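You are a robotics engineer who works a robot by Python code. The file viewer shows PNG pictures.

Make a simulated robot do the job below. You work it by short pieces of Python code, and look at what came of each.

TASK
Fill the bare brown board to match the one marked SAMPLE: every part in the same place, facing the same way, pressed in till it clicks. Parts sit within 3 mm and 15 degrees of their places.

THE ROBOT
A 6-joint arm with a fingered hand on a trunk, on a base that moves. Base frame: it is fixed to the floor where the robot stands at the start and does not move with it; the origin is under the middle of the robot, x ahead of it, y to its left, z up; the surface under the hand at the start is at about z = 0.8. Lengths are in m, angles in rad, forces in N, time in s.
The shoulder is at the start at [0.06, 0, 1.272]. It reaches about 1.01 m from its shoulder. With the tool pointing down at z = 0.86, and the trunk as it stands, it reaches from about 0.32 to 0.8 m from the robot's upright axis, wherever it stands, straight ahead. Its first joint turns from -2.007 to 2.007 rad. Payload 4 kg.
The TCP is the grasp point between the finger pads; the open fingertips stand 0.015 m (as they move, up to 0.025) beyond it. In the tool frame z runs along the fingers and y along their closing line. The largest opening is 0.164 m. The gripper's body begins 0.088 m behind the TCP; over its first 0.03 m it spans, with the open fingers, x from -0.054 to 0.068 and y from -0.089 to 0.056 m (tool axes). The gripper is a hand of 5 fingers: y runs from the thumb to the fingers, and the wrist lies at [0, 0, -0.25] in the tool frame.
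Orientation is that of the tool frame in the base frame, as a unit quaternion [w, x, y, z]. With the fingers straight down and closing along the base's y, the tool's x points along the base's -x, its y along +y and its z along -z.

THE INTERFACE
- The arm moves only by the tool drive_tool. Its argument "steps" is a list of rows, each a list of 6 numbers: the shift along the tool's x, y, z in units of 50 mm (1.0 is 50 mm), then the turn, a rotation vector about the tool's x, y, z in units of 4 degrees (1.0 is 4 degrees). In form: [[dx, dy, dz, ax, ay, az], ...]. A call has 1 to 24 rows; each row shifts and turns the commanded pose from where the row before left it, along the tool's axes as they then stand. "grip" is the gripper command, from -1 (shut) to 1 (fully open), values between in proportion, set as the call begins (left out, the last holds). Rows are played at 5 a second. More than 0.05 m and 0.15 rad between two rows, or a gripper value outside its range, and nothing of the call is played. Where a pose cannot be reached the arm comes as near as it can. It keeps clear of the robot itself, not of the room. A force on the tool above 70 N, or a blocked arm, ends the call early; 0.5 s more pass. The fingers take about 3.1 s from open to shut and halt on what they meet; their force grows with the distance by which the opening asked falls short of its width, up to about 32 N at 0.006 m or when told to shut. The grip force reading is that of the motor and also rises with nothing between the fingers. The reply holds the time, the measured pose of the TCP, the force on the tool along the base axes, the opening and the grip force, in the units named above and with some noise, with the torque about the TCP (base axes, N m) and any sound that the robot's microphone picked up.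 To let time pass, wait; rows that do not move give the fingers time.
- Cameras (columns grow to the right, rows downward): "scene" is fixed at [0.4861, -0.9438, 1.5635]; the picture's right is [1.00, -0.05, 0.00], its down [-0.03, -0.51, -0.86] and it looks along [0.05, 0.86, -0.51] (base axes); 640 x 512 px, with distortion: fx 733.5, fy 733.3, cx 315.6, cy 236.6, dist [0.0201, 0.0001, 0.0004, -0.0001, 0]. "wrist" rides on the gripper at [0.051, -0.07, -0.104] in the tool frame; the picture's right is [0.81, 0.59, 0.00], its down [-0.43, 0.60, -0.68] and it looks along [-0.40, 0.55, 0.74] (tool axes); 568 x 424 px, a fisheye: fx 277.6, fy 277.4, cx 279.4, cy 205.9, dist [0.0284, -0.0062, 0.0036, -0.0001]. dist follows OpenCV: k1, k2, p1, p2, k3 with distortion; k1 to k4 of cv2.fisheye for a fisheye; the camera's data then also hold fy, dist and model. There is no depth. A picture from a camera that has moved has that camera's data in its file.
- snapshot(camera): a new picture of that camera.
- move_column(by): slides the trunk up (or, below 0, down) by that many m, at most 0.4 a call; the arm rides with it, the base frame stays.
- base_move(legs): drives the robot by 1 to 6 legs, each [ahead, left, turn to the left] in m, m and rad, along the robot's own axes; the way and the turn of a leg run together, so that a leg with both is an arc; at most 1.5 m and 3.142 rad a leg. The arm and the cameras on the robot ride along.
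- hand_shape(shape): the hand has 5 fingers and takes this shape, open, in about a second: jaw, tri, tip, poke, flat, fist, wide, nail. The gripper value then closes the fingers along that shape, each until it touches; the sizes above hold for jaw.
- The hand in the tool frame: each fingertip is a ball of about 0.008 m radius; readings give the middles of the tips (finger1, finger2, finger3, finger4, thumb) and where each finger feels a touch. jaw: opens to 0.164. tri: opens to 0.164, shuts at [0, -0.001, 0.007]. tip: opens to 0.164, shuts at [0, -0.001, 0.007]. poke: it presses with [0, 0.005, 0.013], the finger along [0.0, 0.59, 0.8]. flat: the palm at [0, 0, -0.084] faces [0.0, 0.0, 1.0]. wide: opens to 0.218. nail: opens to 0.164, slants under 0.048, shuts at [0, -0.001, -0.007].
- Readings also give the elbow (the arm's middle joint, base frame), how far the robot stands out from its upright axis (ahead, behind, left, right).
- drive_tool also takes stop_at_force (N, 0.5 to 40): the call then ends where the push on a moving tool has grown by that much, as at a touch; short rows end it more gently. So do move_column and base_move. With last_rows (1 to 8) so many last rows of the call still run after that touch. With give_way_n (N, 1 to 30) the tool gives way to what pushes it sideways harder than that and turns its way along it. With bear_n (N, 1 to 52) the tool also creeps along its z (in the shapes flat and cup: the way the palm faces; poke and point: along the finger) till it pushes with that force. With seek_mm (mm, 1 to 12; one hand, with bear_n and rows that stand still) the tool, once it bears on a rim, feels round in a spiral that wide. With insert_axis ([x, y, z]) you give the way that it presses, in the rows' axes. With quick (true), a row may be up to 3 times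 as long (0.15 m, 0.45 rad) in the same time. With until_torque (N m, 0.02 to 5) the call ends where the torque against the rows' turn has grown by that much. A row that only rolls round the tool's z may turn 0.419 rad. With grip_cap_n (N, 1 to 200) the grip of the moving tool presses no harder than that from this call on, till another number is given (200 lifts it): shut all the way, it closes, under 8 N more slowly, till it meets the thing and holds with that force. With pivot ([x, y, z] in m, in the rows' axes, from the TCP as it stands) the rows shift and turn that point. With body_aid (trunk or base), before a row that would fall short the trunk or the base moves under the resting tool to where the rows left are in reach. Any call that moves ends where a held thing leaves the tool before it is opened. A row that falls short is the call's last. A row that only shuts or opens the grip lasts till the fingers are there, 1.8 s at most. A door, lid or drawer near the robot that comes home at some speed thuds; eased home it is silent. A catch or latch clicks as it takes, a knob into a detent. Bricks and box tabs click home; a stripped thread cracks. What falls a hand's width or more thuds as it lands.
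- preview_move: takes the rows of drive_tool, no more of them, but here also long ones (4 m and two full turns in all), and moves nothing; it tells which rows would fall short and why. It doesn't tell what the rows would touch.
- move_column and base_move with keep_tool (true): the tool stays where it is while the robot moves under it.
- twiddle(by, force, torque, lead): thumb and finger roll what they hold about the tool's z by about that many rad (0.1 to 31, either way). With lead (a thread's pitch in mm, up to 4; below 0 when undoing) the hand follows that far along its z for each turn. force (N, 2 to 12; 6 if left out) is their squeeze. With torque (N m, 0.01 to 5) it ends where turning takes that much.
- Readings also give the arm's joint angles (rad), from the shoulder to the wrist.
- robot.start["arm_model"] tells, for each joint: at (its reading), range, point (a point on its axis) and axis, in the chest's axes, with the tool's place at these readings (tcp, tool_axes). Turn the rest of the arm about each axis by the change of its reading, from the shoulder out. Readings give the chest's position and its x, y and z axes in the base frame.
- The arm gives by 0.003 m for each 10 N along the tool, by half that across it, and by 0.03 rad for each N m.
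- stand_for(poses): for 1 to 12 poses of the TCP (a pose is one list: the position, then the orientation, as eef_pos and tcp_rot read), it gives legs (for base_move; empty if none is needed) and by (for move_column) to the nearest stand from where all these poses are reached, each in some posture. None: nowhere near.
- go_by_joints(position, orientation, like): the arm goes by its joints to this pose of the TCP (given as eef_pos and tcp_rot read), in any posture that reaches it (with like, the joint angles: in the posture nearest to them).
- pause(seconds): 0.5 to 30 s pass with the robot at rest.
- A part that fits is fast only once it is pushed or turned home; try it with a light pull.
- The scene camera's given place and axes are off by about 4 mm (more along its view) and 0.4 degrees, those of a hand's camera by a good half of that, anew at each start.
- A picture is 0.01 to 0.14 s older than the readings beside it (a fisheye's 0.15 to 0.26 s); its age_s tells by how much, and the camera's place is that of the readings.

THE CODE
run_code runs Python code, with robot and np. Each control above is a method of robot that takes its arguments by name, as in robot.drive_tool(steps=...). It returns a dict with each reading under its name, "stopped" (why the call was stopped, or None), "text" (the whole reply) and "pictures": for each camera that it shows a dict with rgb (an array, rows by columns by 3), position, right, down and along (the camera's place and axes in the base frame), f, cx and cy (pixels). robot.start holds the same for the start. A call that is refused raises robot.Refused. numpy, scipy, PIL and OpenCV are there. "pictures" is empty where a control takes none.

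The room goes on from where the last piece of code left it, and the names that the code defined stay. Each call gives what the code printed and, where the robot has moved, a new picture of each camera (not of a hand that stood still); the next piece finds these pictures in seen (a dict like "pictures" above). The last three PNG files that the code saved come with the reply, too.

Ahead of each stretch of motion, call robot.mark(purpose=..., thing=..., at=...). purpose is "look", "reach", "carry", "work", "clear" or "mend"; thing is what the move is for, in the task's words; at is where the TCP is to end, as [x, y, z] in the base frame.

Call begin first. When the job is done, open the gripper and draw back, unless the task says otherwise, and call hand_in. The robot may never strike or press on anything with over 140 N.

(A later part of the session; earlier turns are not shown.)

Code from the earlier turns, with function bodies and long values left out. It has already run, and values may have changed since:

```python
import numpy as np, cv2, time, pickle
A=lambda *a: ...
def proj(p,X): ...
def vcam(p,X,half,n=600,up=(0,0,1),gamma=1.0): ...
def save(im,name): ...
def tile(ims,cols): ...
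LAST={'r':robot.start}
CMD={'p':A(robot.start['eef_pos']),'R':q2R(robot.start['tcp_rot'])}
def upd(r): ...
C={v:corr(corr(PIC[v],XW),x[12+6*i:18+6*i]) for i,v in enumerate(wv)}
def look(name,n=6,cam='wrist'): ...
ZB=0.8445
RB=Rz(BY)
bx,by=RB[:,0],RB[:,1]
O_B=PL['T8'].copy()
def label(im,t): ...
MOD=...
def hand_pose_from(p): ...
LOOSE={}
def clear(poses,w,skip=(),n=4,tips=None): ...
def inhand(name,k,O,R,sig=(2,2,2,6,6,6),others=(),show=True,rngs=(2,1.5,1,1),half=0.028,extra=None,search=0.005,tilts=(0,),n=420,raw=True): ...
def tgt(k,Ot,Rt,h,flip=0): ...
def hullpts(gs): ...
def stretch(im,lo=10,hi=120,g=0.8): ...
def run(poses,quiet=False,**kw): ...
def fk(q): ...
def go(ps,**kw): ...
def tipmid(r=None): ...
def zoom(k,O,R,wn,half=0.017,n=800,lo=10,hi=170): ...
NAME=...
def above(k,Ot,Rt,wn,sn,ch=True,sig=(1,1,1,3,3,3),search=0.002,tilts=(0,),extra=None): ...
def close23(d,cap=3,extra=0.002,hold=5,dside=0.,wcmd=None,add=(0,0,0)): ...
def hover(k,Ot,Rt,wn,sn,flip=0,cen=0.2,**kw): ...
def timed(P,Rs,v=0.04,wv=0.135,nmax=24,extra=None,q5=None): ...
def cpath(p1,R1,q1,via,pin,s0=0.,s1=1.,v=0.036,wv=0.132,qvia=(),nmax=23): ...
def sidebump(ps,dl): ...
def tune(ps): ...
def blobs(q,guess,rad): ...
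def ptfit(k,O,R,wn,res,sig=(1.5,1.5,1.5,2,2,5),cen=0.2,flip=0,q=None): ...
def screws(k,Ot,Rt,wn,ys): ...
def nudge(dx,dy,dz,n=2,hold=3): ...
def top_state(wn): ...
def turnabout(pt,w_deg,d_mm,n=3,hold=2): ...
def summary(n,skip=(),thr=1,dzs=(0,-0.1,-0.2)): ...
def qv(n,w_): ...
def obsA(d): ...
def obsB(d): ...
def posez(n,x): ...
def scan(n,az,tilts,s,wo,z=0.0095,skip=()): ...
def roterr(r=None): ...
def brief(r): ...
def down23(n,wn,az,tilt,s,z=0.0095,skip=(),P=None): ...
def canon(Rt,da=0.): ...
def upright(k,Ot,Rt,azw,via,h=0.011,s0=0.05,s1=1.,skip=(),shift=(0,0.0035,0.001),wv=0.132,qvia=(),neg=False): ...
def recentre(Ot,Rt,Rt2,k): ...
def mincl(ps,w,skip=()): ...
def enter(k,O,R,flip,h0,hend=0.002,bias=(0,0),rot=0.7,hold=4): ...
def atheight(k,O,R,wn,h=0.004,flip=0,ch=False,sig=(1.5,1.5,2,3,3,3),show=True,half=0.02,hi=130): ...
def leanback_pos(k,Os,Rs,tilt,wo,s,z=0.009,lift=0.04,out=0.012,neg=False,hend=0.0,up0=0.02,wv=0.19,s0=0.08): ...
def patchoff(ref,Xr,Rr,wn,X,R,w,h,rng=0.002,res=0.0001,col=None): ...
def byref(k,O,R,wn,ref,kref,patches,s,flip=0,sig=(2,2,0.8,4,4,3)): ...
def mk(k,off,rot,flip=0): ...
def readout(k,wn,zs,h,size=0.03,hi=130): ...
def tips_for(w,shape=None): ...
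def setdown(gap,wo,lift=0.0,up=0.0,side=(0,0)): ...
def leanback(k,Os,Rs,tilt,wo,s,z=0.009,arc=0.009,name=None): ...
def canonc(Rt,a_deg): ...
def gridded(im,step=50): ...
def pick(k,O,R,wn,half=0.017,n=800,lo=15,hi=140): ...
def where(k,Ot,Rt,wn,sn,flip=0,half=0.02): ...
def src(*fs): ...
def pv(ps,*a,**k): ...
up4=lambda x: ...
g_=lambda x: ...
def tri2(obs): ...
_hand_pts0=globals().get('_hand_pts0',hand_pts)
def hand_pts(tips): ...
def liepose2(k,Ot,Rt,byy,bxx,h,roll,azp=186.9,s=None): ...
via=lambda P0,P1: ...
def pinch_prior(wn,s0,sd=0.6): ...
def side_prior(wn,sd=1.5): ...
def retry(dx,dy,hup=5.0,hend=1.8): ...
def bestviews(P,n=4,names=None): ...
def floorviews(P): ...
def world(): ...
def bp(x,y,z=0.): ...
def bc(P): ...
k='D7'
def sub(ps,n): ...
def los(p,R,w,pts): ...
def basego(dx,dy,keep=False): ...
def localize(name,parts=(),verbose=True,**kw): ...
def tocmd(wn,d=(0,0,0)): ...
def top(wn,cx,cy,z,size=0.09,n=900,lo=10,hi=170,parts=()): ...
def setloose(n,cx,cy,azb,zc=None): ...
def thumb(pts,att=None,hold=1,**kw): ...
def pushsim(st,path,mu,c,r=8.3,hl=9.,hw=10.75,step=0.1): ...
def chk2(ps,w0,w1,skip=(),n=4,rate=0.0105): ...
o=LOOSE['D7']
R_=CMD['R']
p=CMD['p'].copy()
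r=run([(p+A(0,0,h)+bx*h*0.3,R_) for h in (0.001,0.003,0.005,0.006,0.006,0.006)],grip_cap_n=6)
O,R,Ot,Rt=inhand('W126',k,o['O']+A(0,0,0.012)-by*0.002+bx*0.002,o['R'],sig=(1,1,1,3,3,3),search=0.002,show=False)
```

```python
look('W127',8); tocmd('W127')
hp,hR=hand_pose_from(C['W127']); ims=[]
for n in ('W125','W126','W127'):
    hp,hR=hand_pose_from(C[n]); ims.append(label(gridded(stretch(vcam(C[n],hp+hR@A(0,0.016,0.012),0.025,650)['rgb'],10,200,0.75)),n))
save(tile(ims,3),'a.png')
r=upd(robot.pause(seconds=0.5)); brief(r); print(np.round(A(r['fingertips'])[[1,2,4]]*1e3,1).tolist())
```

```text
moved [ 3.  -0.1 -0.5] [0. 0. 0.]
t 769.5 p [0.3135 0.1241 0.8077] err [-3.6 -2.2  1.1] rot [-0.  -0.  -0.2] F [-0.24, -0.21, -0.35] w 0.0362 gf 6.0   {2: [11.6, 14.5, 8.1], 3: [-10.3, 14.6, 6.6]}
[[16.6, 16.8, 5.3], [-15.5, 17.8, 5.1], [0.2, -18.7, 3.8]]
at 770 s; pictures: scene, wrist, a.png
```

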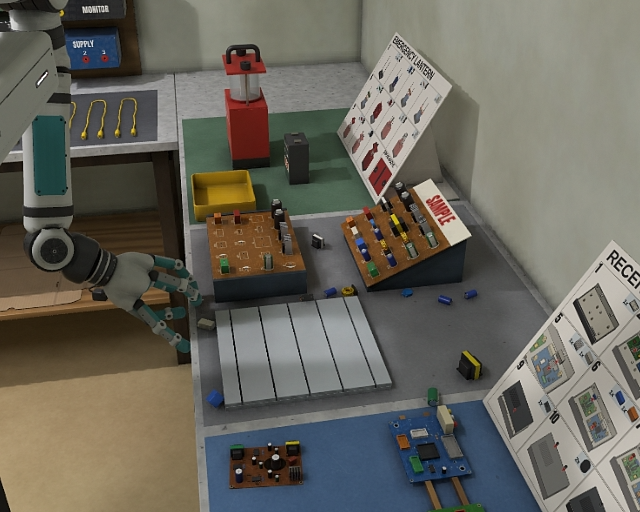

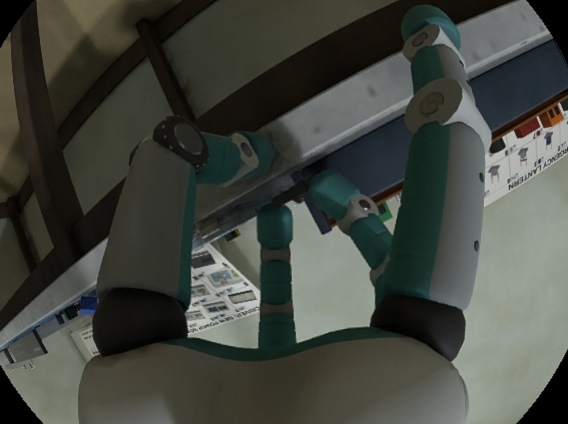

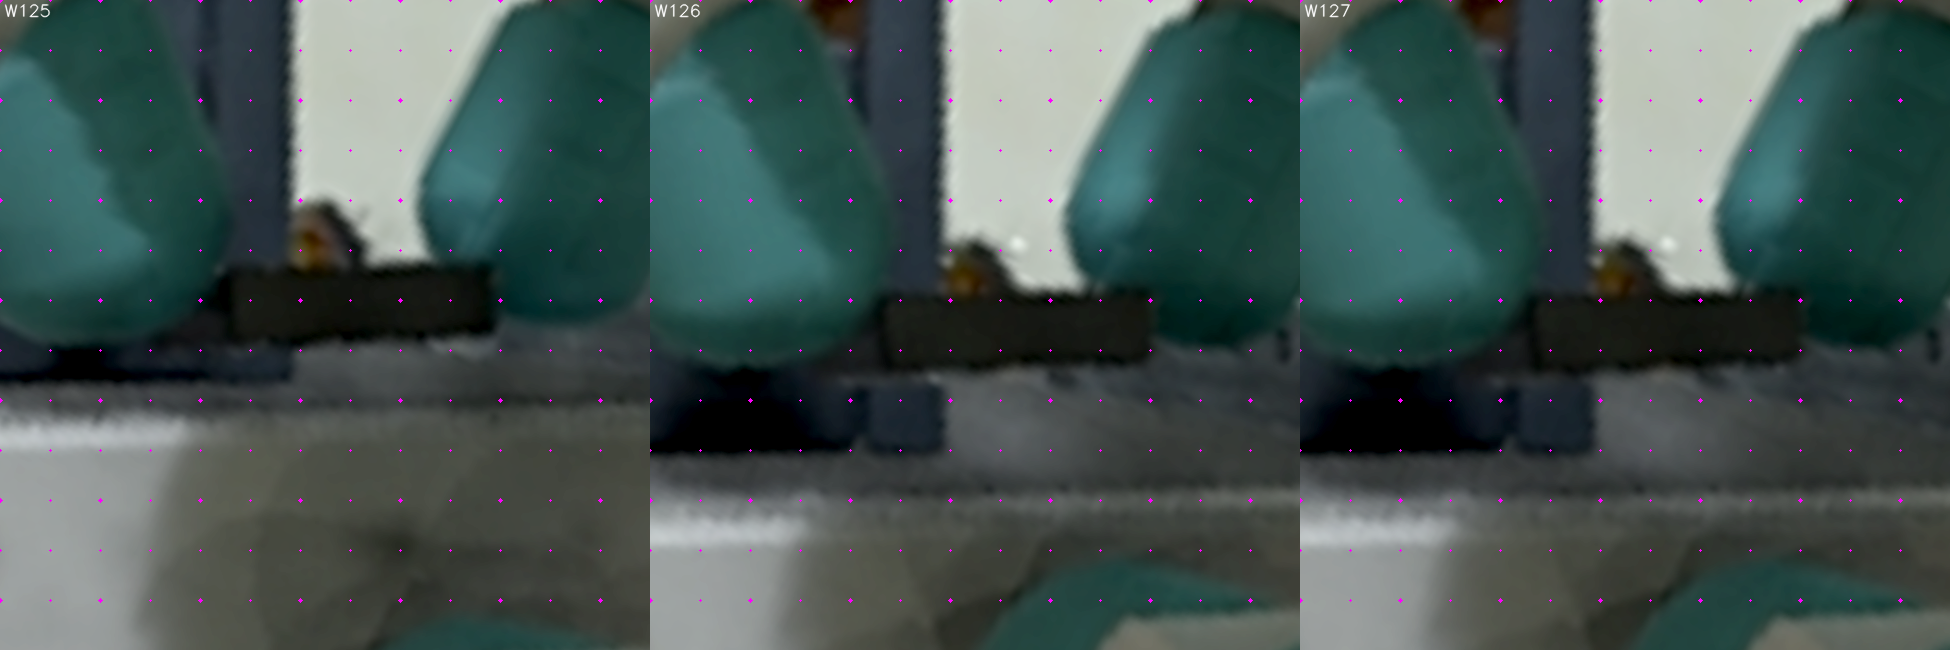

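```python
LOOSE.pop('D7'); Rt2=canon(Rt,0); Ot_=recentre(Ot,Rt,Rt2,k)+Rt2[:,2]*0.0012; print(np.round(Rt2,2),np.round((tipmid()-Ot_)@Rt2*1e3,1))
via=lambda P0,P1:[(0.14,P0+A(0,0,0.05)),(0.28,P0+A(0,0,0.095)+bx*0.02+by*0.02),(0.6,0.5*(P0+P1)*A(1,1,0)+A(0,0,ZB+0.095)+by*0.02),(0.85,P1+A(0,0,0.035)-bx*0.012),(0.94,P1+A(0,0,0.012)-bx*0.002)]
ps,flip,Ot2,ok=upright(k,Ot_,Rt2,187,via,h=0.011,s0=0.17,s1=0.9,shift=(0,0,0),wv=0.15); print(ok,len(ps))
H=hullpts(MOD[k]['g'])@Rt2.T+Ot2; print([bc(p_+R_@H.mean(0)).tolist() for p_,R_ in ps[::3]])
```

```text
[[ 0.    1.    0.  ]
 [ 0.79  0.   -0.62]
 [-0.62  0.   -0.79]] [ 5.7  1.4 14.4]
flip 180 [-173.1   38.1] side 0.0 [-1.13  1.32  0.    1.55 -1.77  0.56 -0.44] 0.83
23 rows, max 33 mm 0.17 rad clear [(0.5, 'table', 'f4.0', 0), (4.3, 'bC11', 'f3.1', 22), (8.9, 'bC2', 'th.0', 22)]
  at the end [(-4.7, 'bC11', 'f3.1', 0), (-4.3, 'bC2', 'th.0', 0), (2.1, 'board', 'f2.0', 0)]
  part clear [(7.0, 'board'), (28.5, 'bC2'), (35.1, 'bC11')]
   every row is in reach
True 23
[[-130.9, -116.7, 27.4], [-119.1, -105.2, 96.7], [-102.3, -81.6, 116.5], [-87.3, -51.1, 128.3], [-70.5, -19.2, 134.2], [-47.5, 14.1, 128.8], [-20.7, 44.9, 110.0], [-2.2, 48.9, 78.2]]
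at 772 s; pictures: scene, wrist
```

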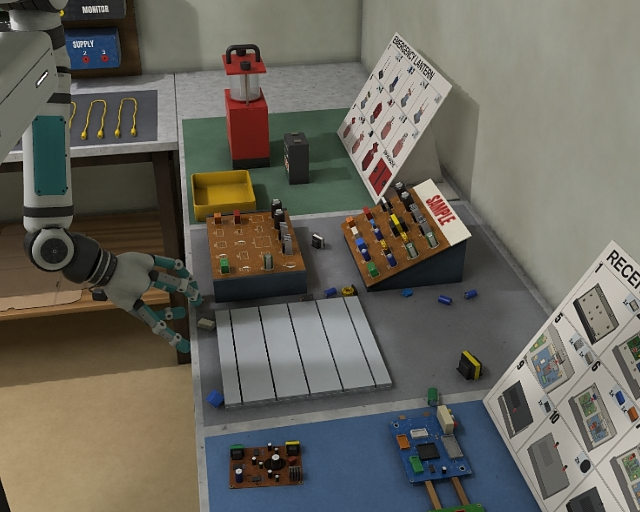

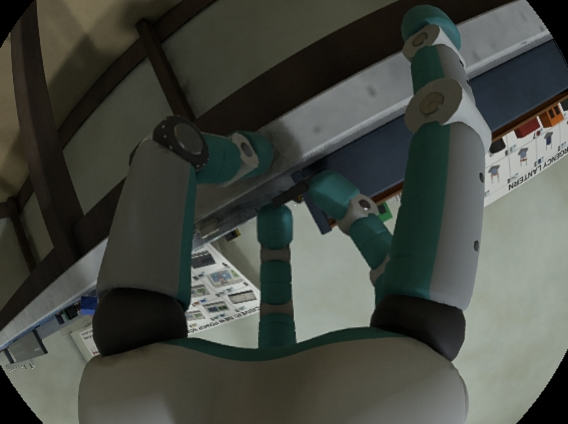

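```python
Tr=A(LAST['r']['fingertips']); print(np.round(Tr*1e3,1).tolist())
for h in (0.004,0.0,-0.002):
    print(h,clear([tgt(k,Ot2,Rt2,h,flip)],0.036,tips=Tr,n=4))
Pt,rr,nm=_hand_pts0(Tr); p_,R_=tgt(k,Ot2,Rt2,0,flip); X=p_+Pt@R_.T
for nme in ('f3.0','f3.1','f3.2','th.0','th.1'):
    i=[j for j in range(len(rr)) if nm[j]==nme]; print(nme,np.round((X[i][[0,-1]]-O_B)@RB*1e3).tolist(),rr[i][0])
# overlay of the capsule model on the wrist picture
hp,hR=hand_pose_from(C['W127']); im=cv2.resize(np.clip(C['W127']['rgb'],0,255).astype(np.uint8),None,fx=3,fy=3,interpolation=cv2.INTER_CUBIC)
for j in range(len(rr)):
    if nm[j][:2] in ('f2','f3'):
        Xw=hp+hR@Pt[j]; u=proj(C['W127'],Xw[None])[0]; cv2.circle(im,(int(u[0]*3+1),int(u[1]*3+1)),int(3*277*rr[j]/np.linalg.norm(Xw-C['W127']['position'])),(255,255,0),1)
save(im[400:1150,600:1400],'a.png')
print(clear(ps[:5],0.036,tips=Tr,n=3))
```

```text
[[92.7, -30.3, 4.4], [16.6, 16.8, 5.3], [-15.5, 17.8, 5.1], [-89.6, -29.2, 4.5], [0.2, -18.7, 3.8]]
0.004 [(-0.7, 'bC11', 'f3.1', 0), (3.7, 'bC2', 'th.0', 0), (10.1, 'board', 'f3.0', 0), (11.0, 'bQ4', 'f1.0', 0)]
0.0 [(-4.2, 'bC11', 'f3.1', 0), (1.2, 'bC2', 'th.0', 0), (6.1, 'board', 'f3.0', 0), (7.2, 'bQ4', 'f1.0', 0)]
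-0.002 [(-5.6, 'bC11', 'f3.1', 0), (0.4, 'bC2', 'th.0', 0), (4.1, 'board', 'f3.0', 0), (5.3, 'bQ4', 'f1.0', 0)]
f3.0 [[-6.0, 64.0, 14.0], [-25.0, 71.0, 20.0]] 0.008
f3.1 [[-25.0, 71.0, 20.0], [-58.0, 83.0, 32.0]] 0.0105
f3.2 [[-58.0, 83.0, 32.0], [-77.0, 73.0, 77.0]] 0.012
th.0 [[22.0, 48.0, 38.0], [23.0, 48.0, 59.0]] 0.008
th.1 [[23.0, 48.0, 59.0], [24.0, 48.0, 95.0]] 0.0105
[(-3.1, 'table', 'f4.0', 0), (24.6, 'F17', 'f4.0', 0), (28.1, 'board', 'f3.0', 0)]
at 772 s; pictures: a.png
```

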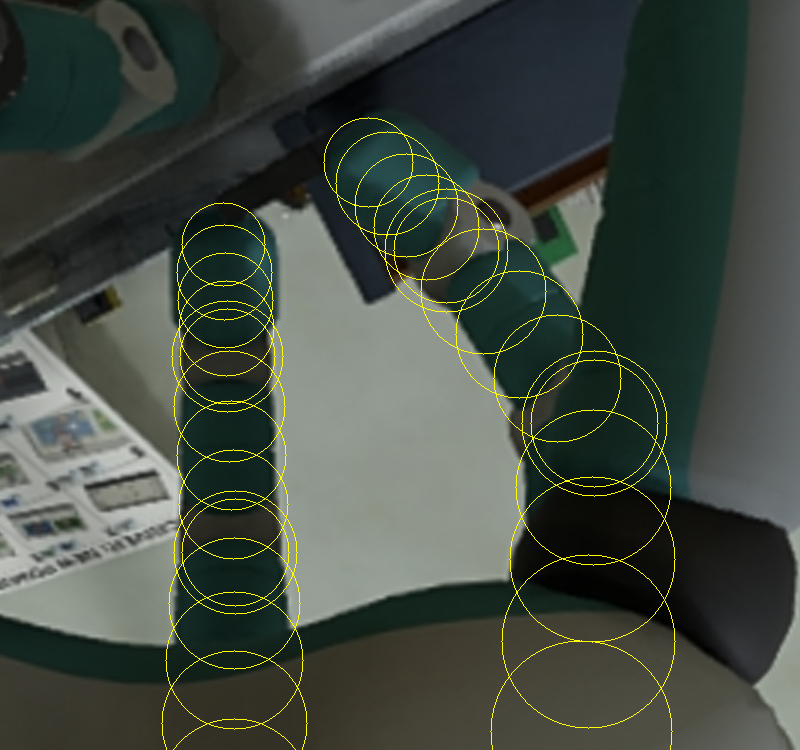

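```python
via=lambda P0,P1:[(0.06,P0+A(0,0,0.014)-bx*0.004),(0.16,P0+A(0,0,0.05)-bx*0.002),(0.3,P0+A(0,0,0.095)+bx*0.02+by*0.02),(0.6,0.5*(P0+P1)*A(1,1,0)+A(0,0,ZB+0.095)+by*0.02),(0.85,P1+A(0,0,0.035)-bx*0.010),(0.94,P1+A(0,0,0.012)-bx*0.002)]
ps,flip,Ot2,ok=upright(k,Ot_,Rt2,187,via,h=0.014,s0=0.19,s1=0.9,shift=(0,0,0),wv=0.15); print(ok,len(ps))
cl=clear(ps[1:],0.036,tips=Tr,n=4); print(clear(ps[:1],0.036,tips=Tr,n=1),cl)
if ok and cl[0][0]>3:
    robot.mark(purpose='carry',thing=NAME[k],at=list(ps[-1][0]))
    r=go(ps+[ps[-1]])
    if not r['stopped']:
        O,R,Ot,Rt=hover(k,Ot2,Rt2,'W128','S80',flip,ch=False,cen=0)
        q,im=zoom(k,O,R,'W128',half=0.024,n=900,lo=5,hi=130); save(tile([gridded(q['rgb']),im],2),'b.png')
```

```text
flip 180 [-173.1   38.1] side 0.0 [-1.13  1.32  0.    1.55 -1.77  0.56 -0.44] 0.83
23 rows, max 33 mm 0.17 rad clear [(1.5, 'table', 'f4.0', 0), (7.2, 'bC11', 'f3.1', 22), (11.8, 'bC2', 'th.0', 22)]
  at the end [(-4.7, 'bC11', 'f3.1', 0), (-4.3, 'bC2', 'th.0', 0), (2.1, 'board', 'f2.0', 0)]
  part clear [(10.0, 'board'), (28.5, 'bC2'), (35.7, 'bC11')]
   every row is in reach
True 23
[(-0.1, 'table', 'f4.0', 0)] [(8.9, 'bC11', 'f3.1', 21), (12.1, 'bC2', 'th.0', 21), (20.1, 'board', 'f3.0', 21), (20.8, 'bQ4', 'f1.0', 21)]
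t 779.7 p [0.4494 0.3092 0.8886] err [-2.2 -1.1  1. ] rot [ 0.   0.1 -0. ] F [-0.3, 1.0, 0.4] w 0.0239 gf 0.0  HEARD thud 
  q [-1.136, 1.306, 0.0, 1.571, -1.778, 0.564, -0.421]
localize n 7 ['C13', 'C15', 'F17', 'L6', 'T8', 'V12'] shift mm [ 3.42  0.47 -0.58] rot mrad [-3.1 -0.9 -0.6] px med 0.07 max 0.37 
hand-cmd [0.5 0.1 0.3]
fit [-0.17 -0.61 -1.06  1.76 -0.01  0.47] sd [0.28 1.71 1.04 2.45 1.39 1.67] n [9, 39]
 score 0.21 base [0.4474 0.3084 0.8573] axis [-0.0005  0.0262  0.9997] yaz -82.6 | tool: base [ 1.5 22.7 21.2] axis [-0.0306 -0.6174 -0.7862]
off mm [ 0.4 -2.1 12.8] pins [ 0.4 -2.3  7.8] rot deg [-1.5  0.2  0.5]
tips in part [[2.7, 9.8, 14.7], [3.5, -13.1, 15.8]]
at 780 s; pictures: scene, wrist, a.png, b.png
```

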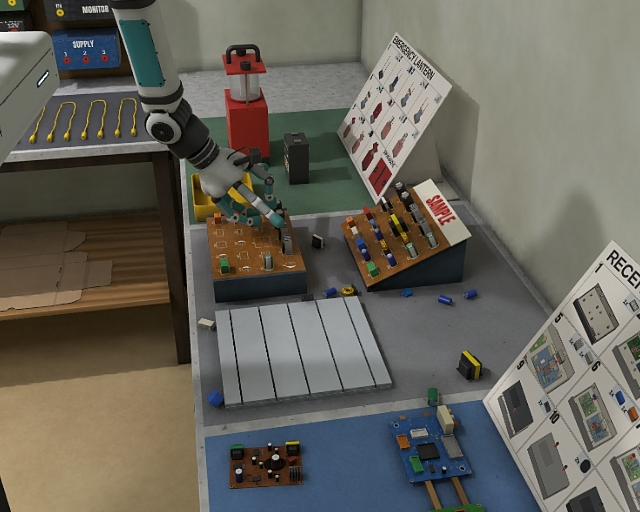

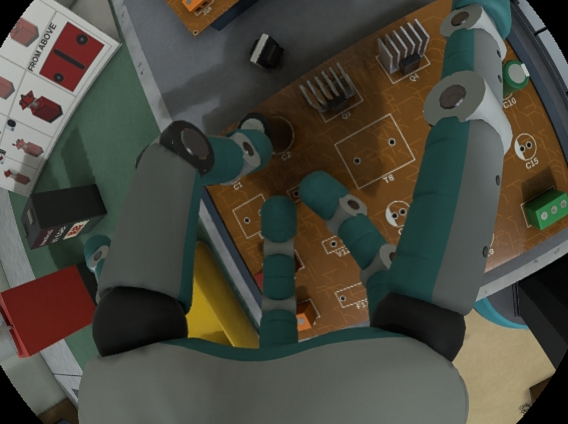

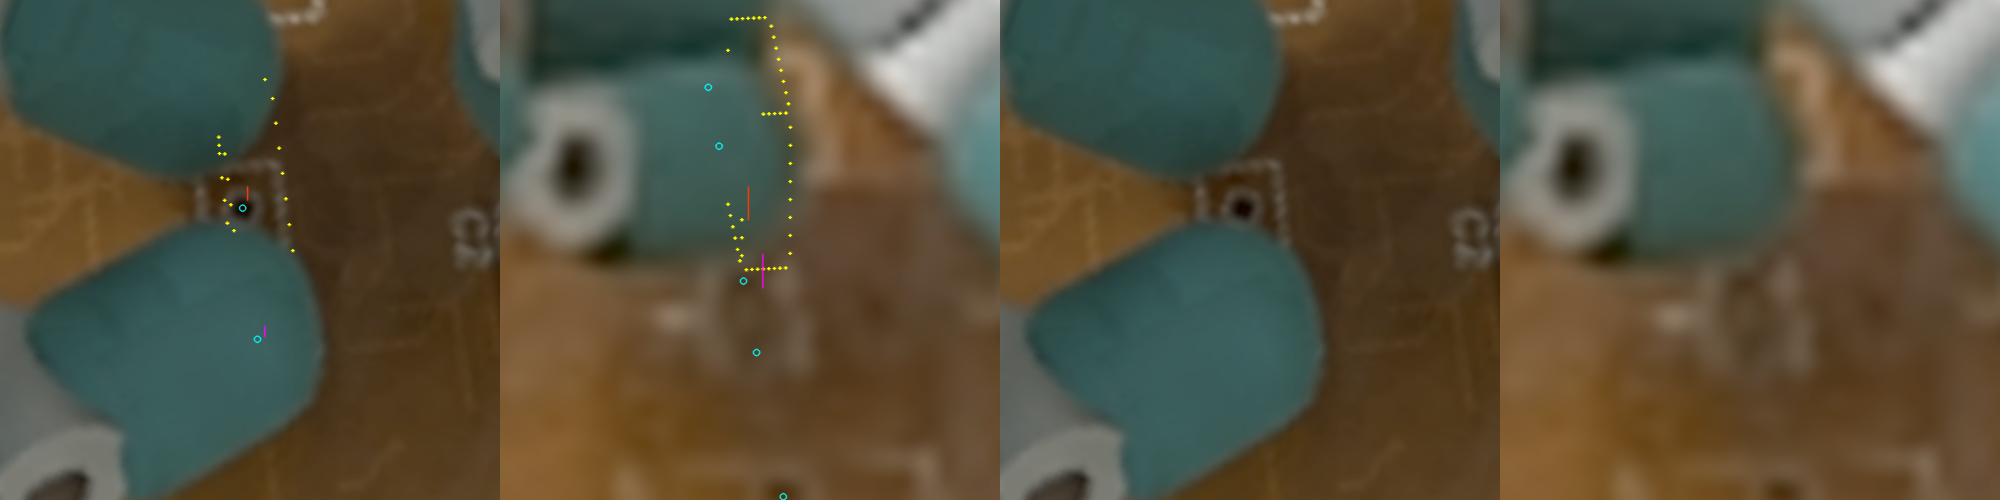

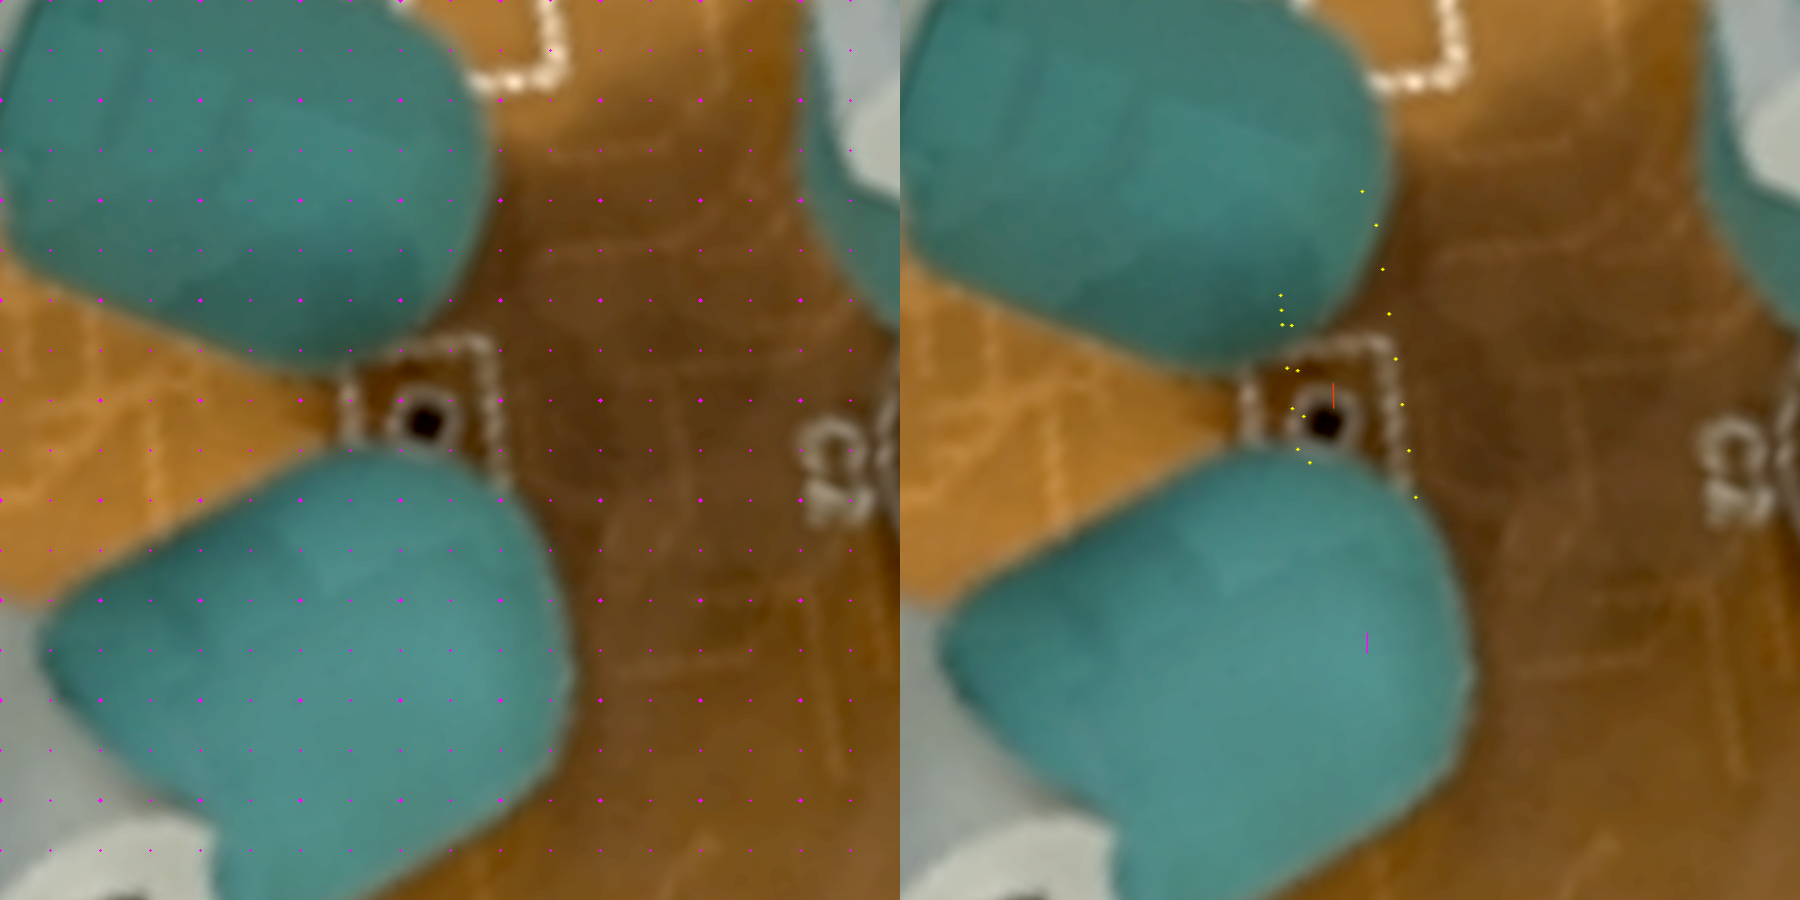

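```python
print(LAST['r']['text'][:700])
look('S81',16,'scene'); a=C['S81']['rgb'].astype(float); b=C['S76']['rgb'].astype(float)
up3=lambda x,f:cv2.resize(np.clip(x,0,255).astype(np.uint8),None,fx=f,fy=f,interpolation=cv2.INTER_CUBIC)
save(up3(a,3),'a.png'); save(up3(128+2.5*(a-b),3),'b.png'); save(up3(stretch(C['W128']['rgb'],0,200,0.7),3),'c.png')
```

```text
t: 779.7
eef_pos: [0.4494, 0.3092, 0.8886]
tcp_rot: [-0.244, 0.707, -0.627, 0.216]
wrist_force: [-0.3, 1.0, 0.4]
moment: [-0.02, -0.01, 0.0]
width: 0.0239
grasp_force: 0.0
shape: tip
fingertips: [[0.1112, -0.0355, -0.01], [0.0108, 0.0155, 0.0078], [-0.0121, 0.0161, 0.0069], [-0.1133, -0.0368, -0.011], [0.0, -0.02, 0.0066]]
joint angles: [-1.136, 1.306, 0.0, 1.571, -1.778, 0.564, -0.421]
elbow: [0.237, 0.1555, 1.4705]
joints allow a turn about the tool's z of: [3.316, -2.443]
trunk travel left (down, up): [-0.94, 0.05]
robot x, y, heading: [0.0258, -0.1625, 0.003]
stands out: [0.47, 0.349, 0.599, 0.317]
chest position: [0.0275, -0.1571, 1.4117]
chest axes: [[1.0, 0.0, -0.0007], [-0.0001, 1.0,
at 780 s; pictures: a.png, b.png, c.png
```

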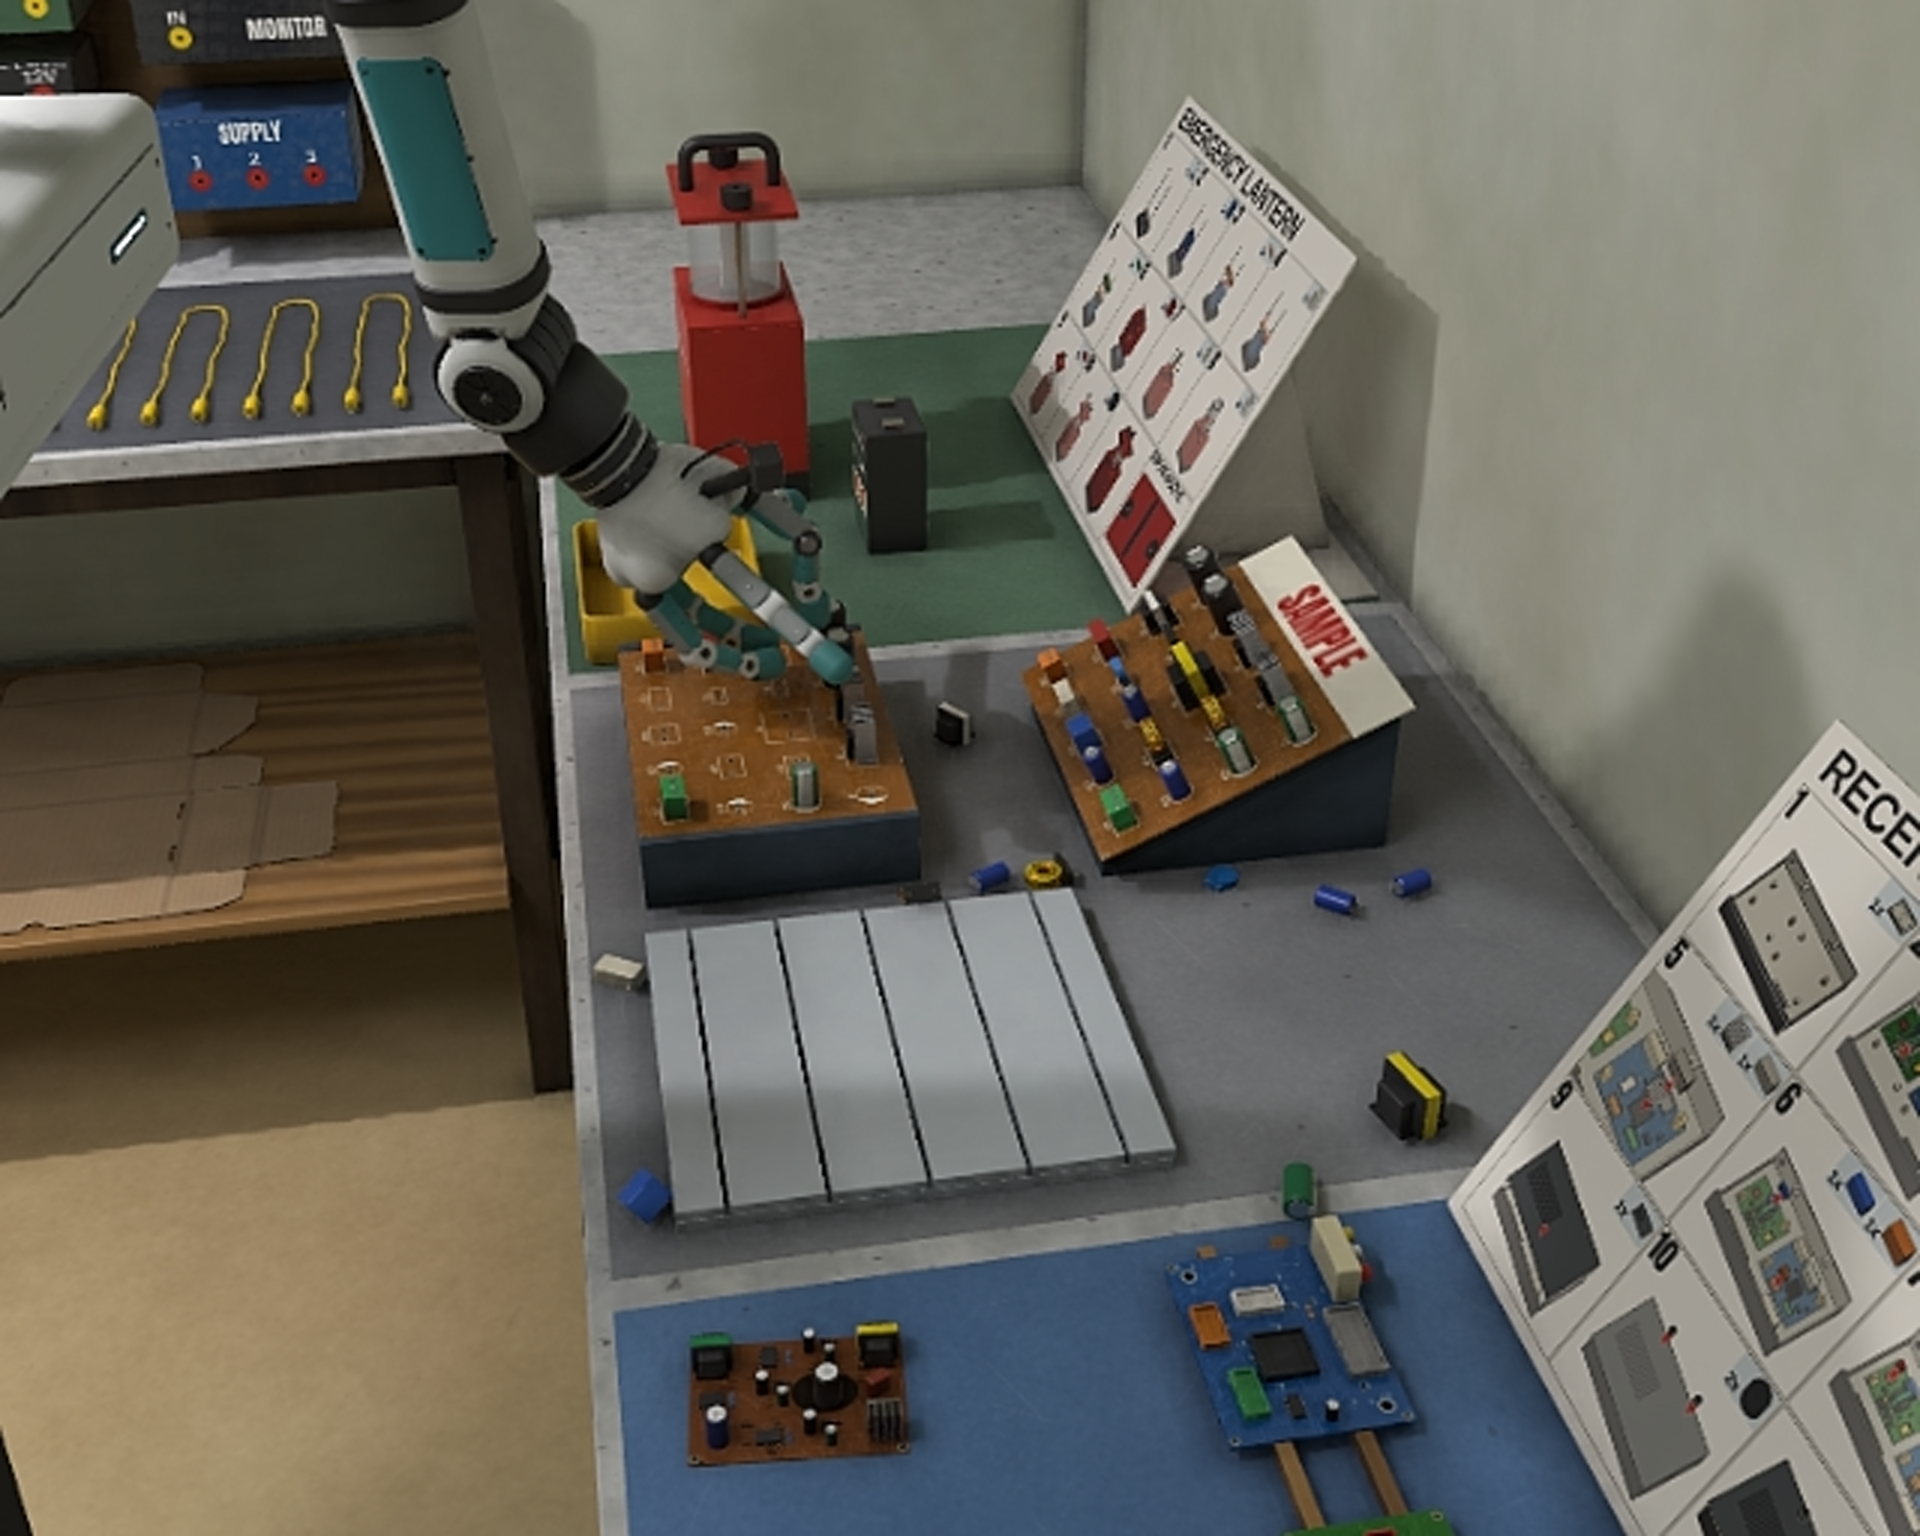

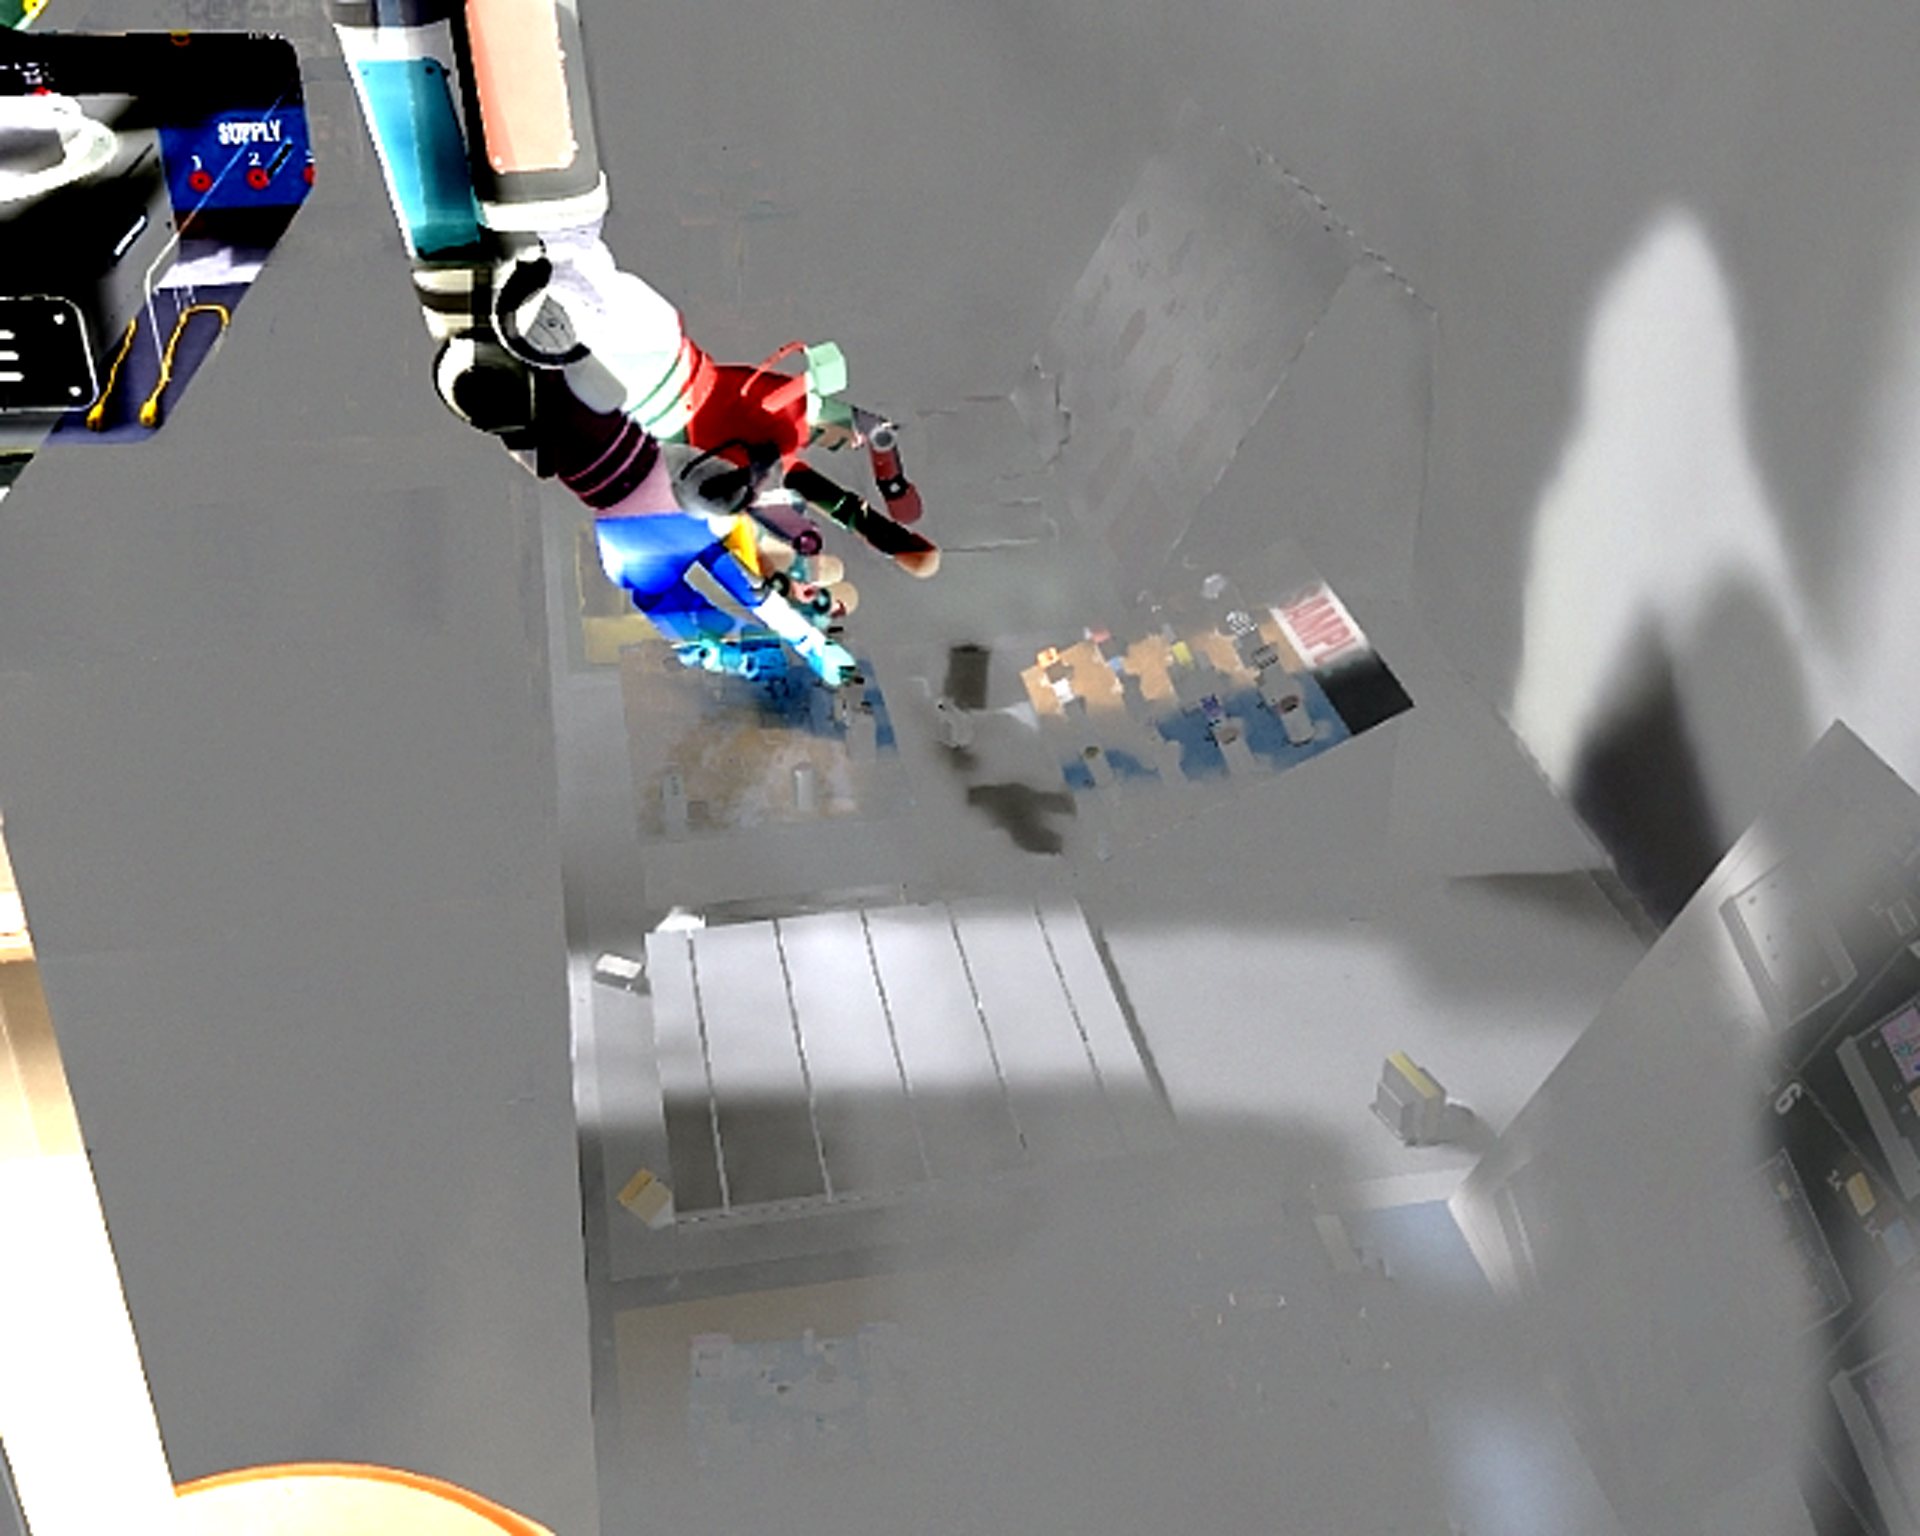

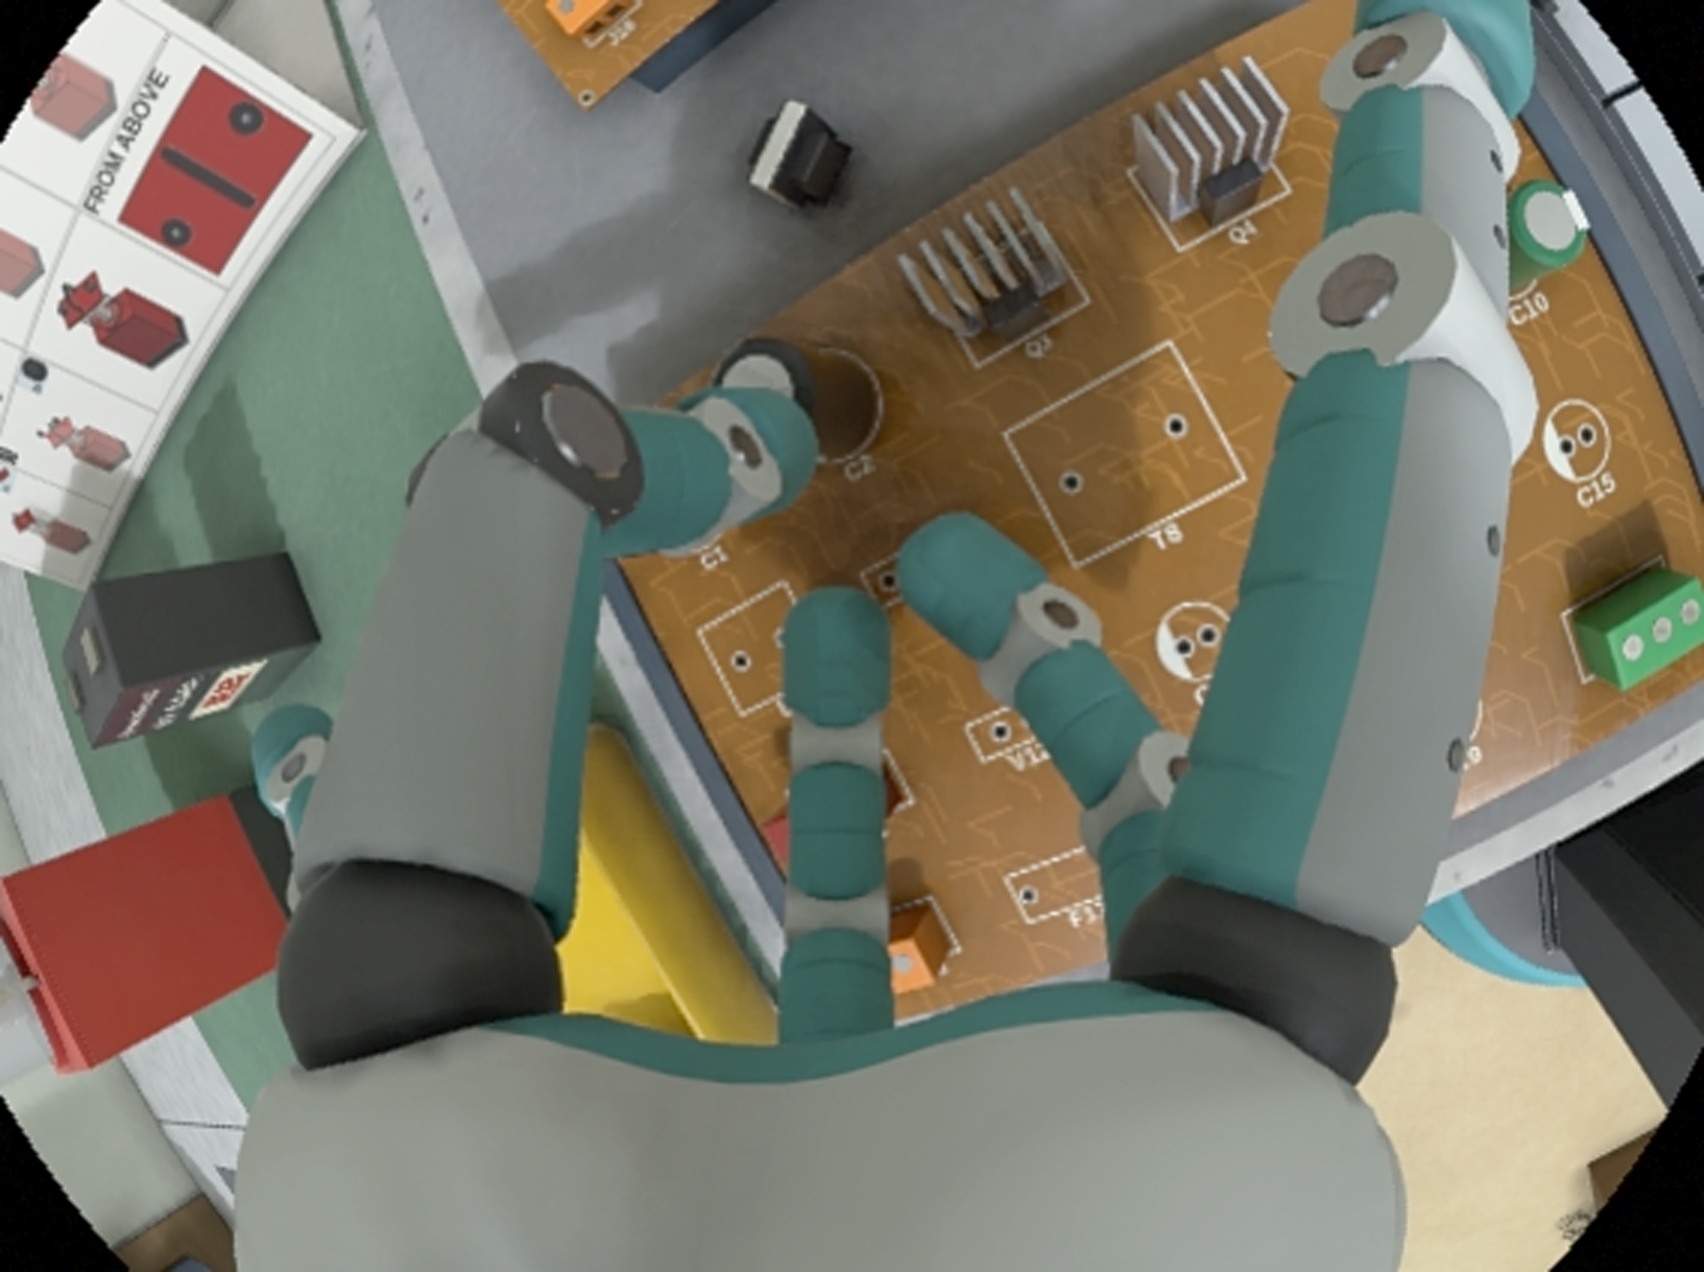

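```python
print(LAST['r']['text'][700:]); print(LAST['r'].get('heard'))
look('W129',20); localize('W129')
w=stretch(C['W129']['rgb'],0,160,0.6)
save(tile([up3(w[230:424,420:568],6),up3(w[180:374,120:268],6)],2),'a.png')
a=C['S81']['rgb']; save(tile([up3(stretch(a[190:330,170:330],0,170,0.7),6),up3(stretch(C['S76']['rgb'][190:330,170:330],0,170,0.7),6)],2),'b.png')
```

```text
-0.003], [0.0007, 0.003, 1.0]]
heard: thud
thud
localize n 7 ['C13', 'C15', 'F17', 'L6', 'T8', 'V12'] shift mm [ 3.44  0.46 -0.59] rot mrad [-3.2 -0.9 -0.5] px med 0.06 max 0.37
at 780 s; pictures: a.png, b.png
```

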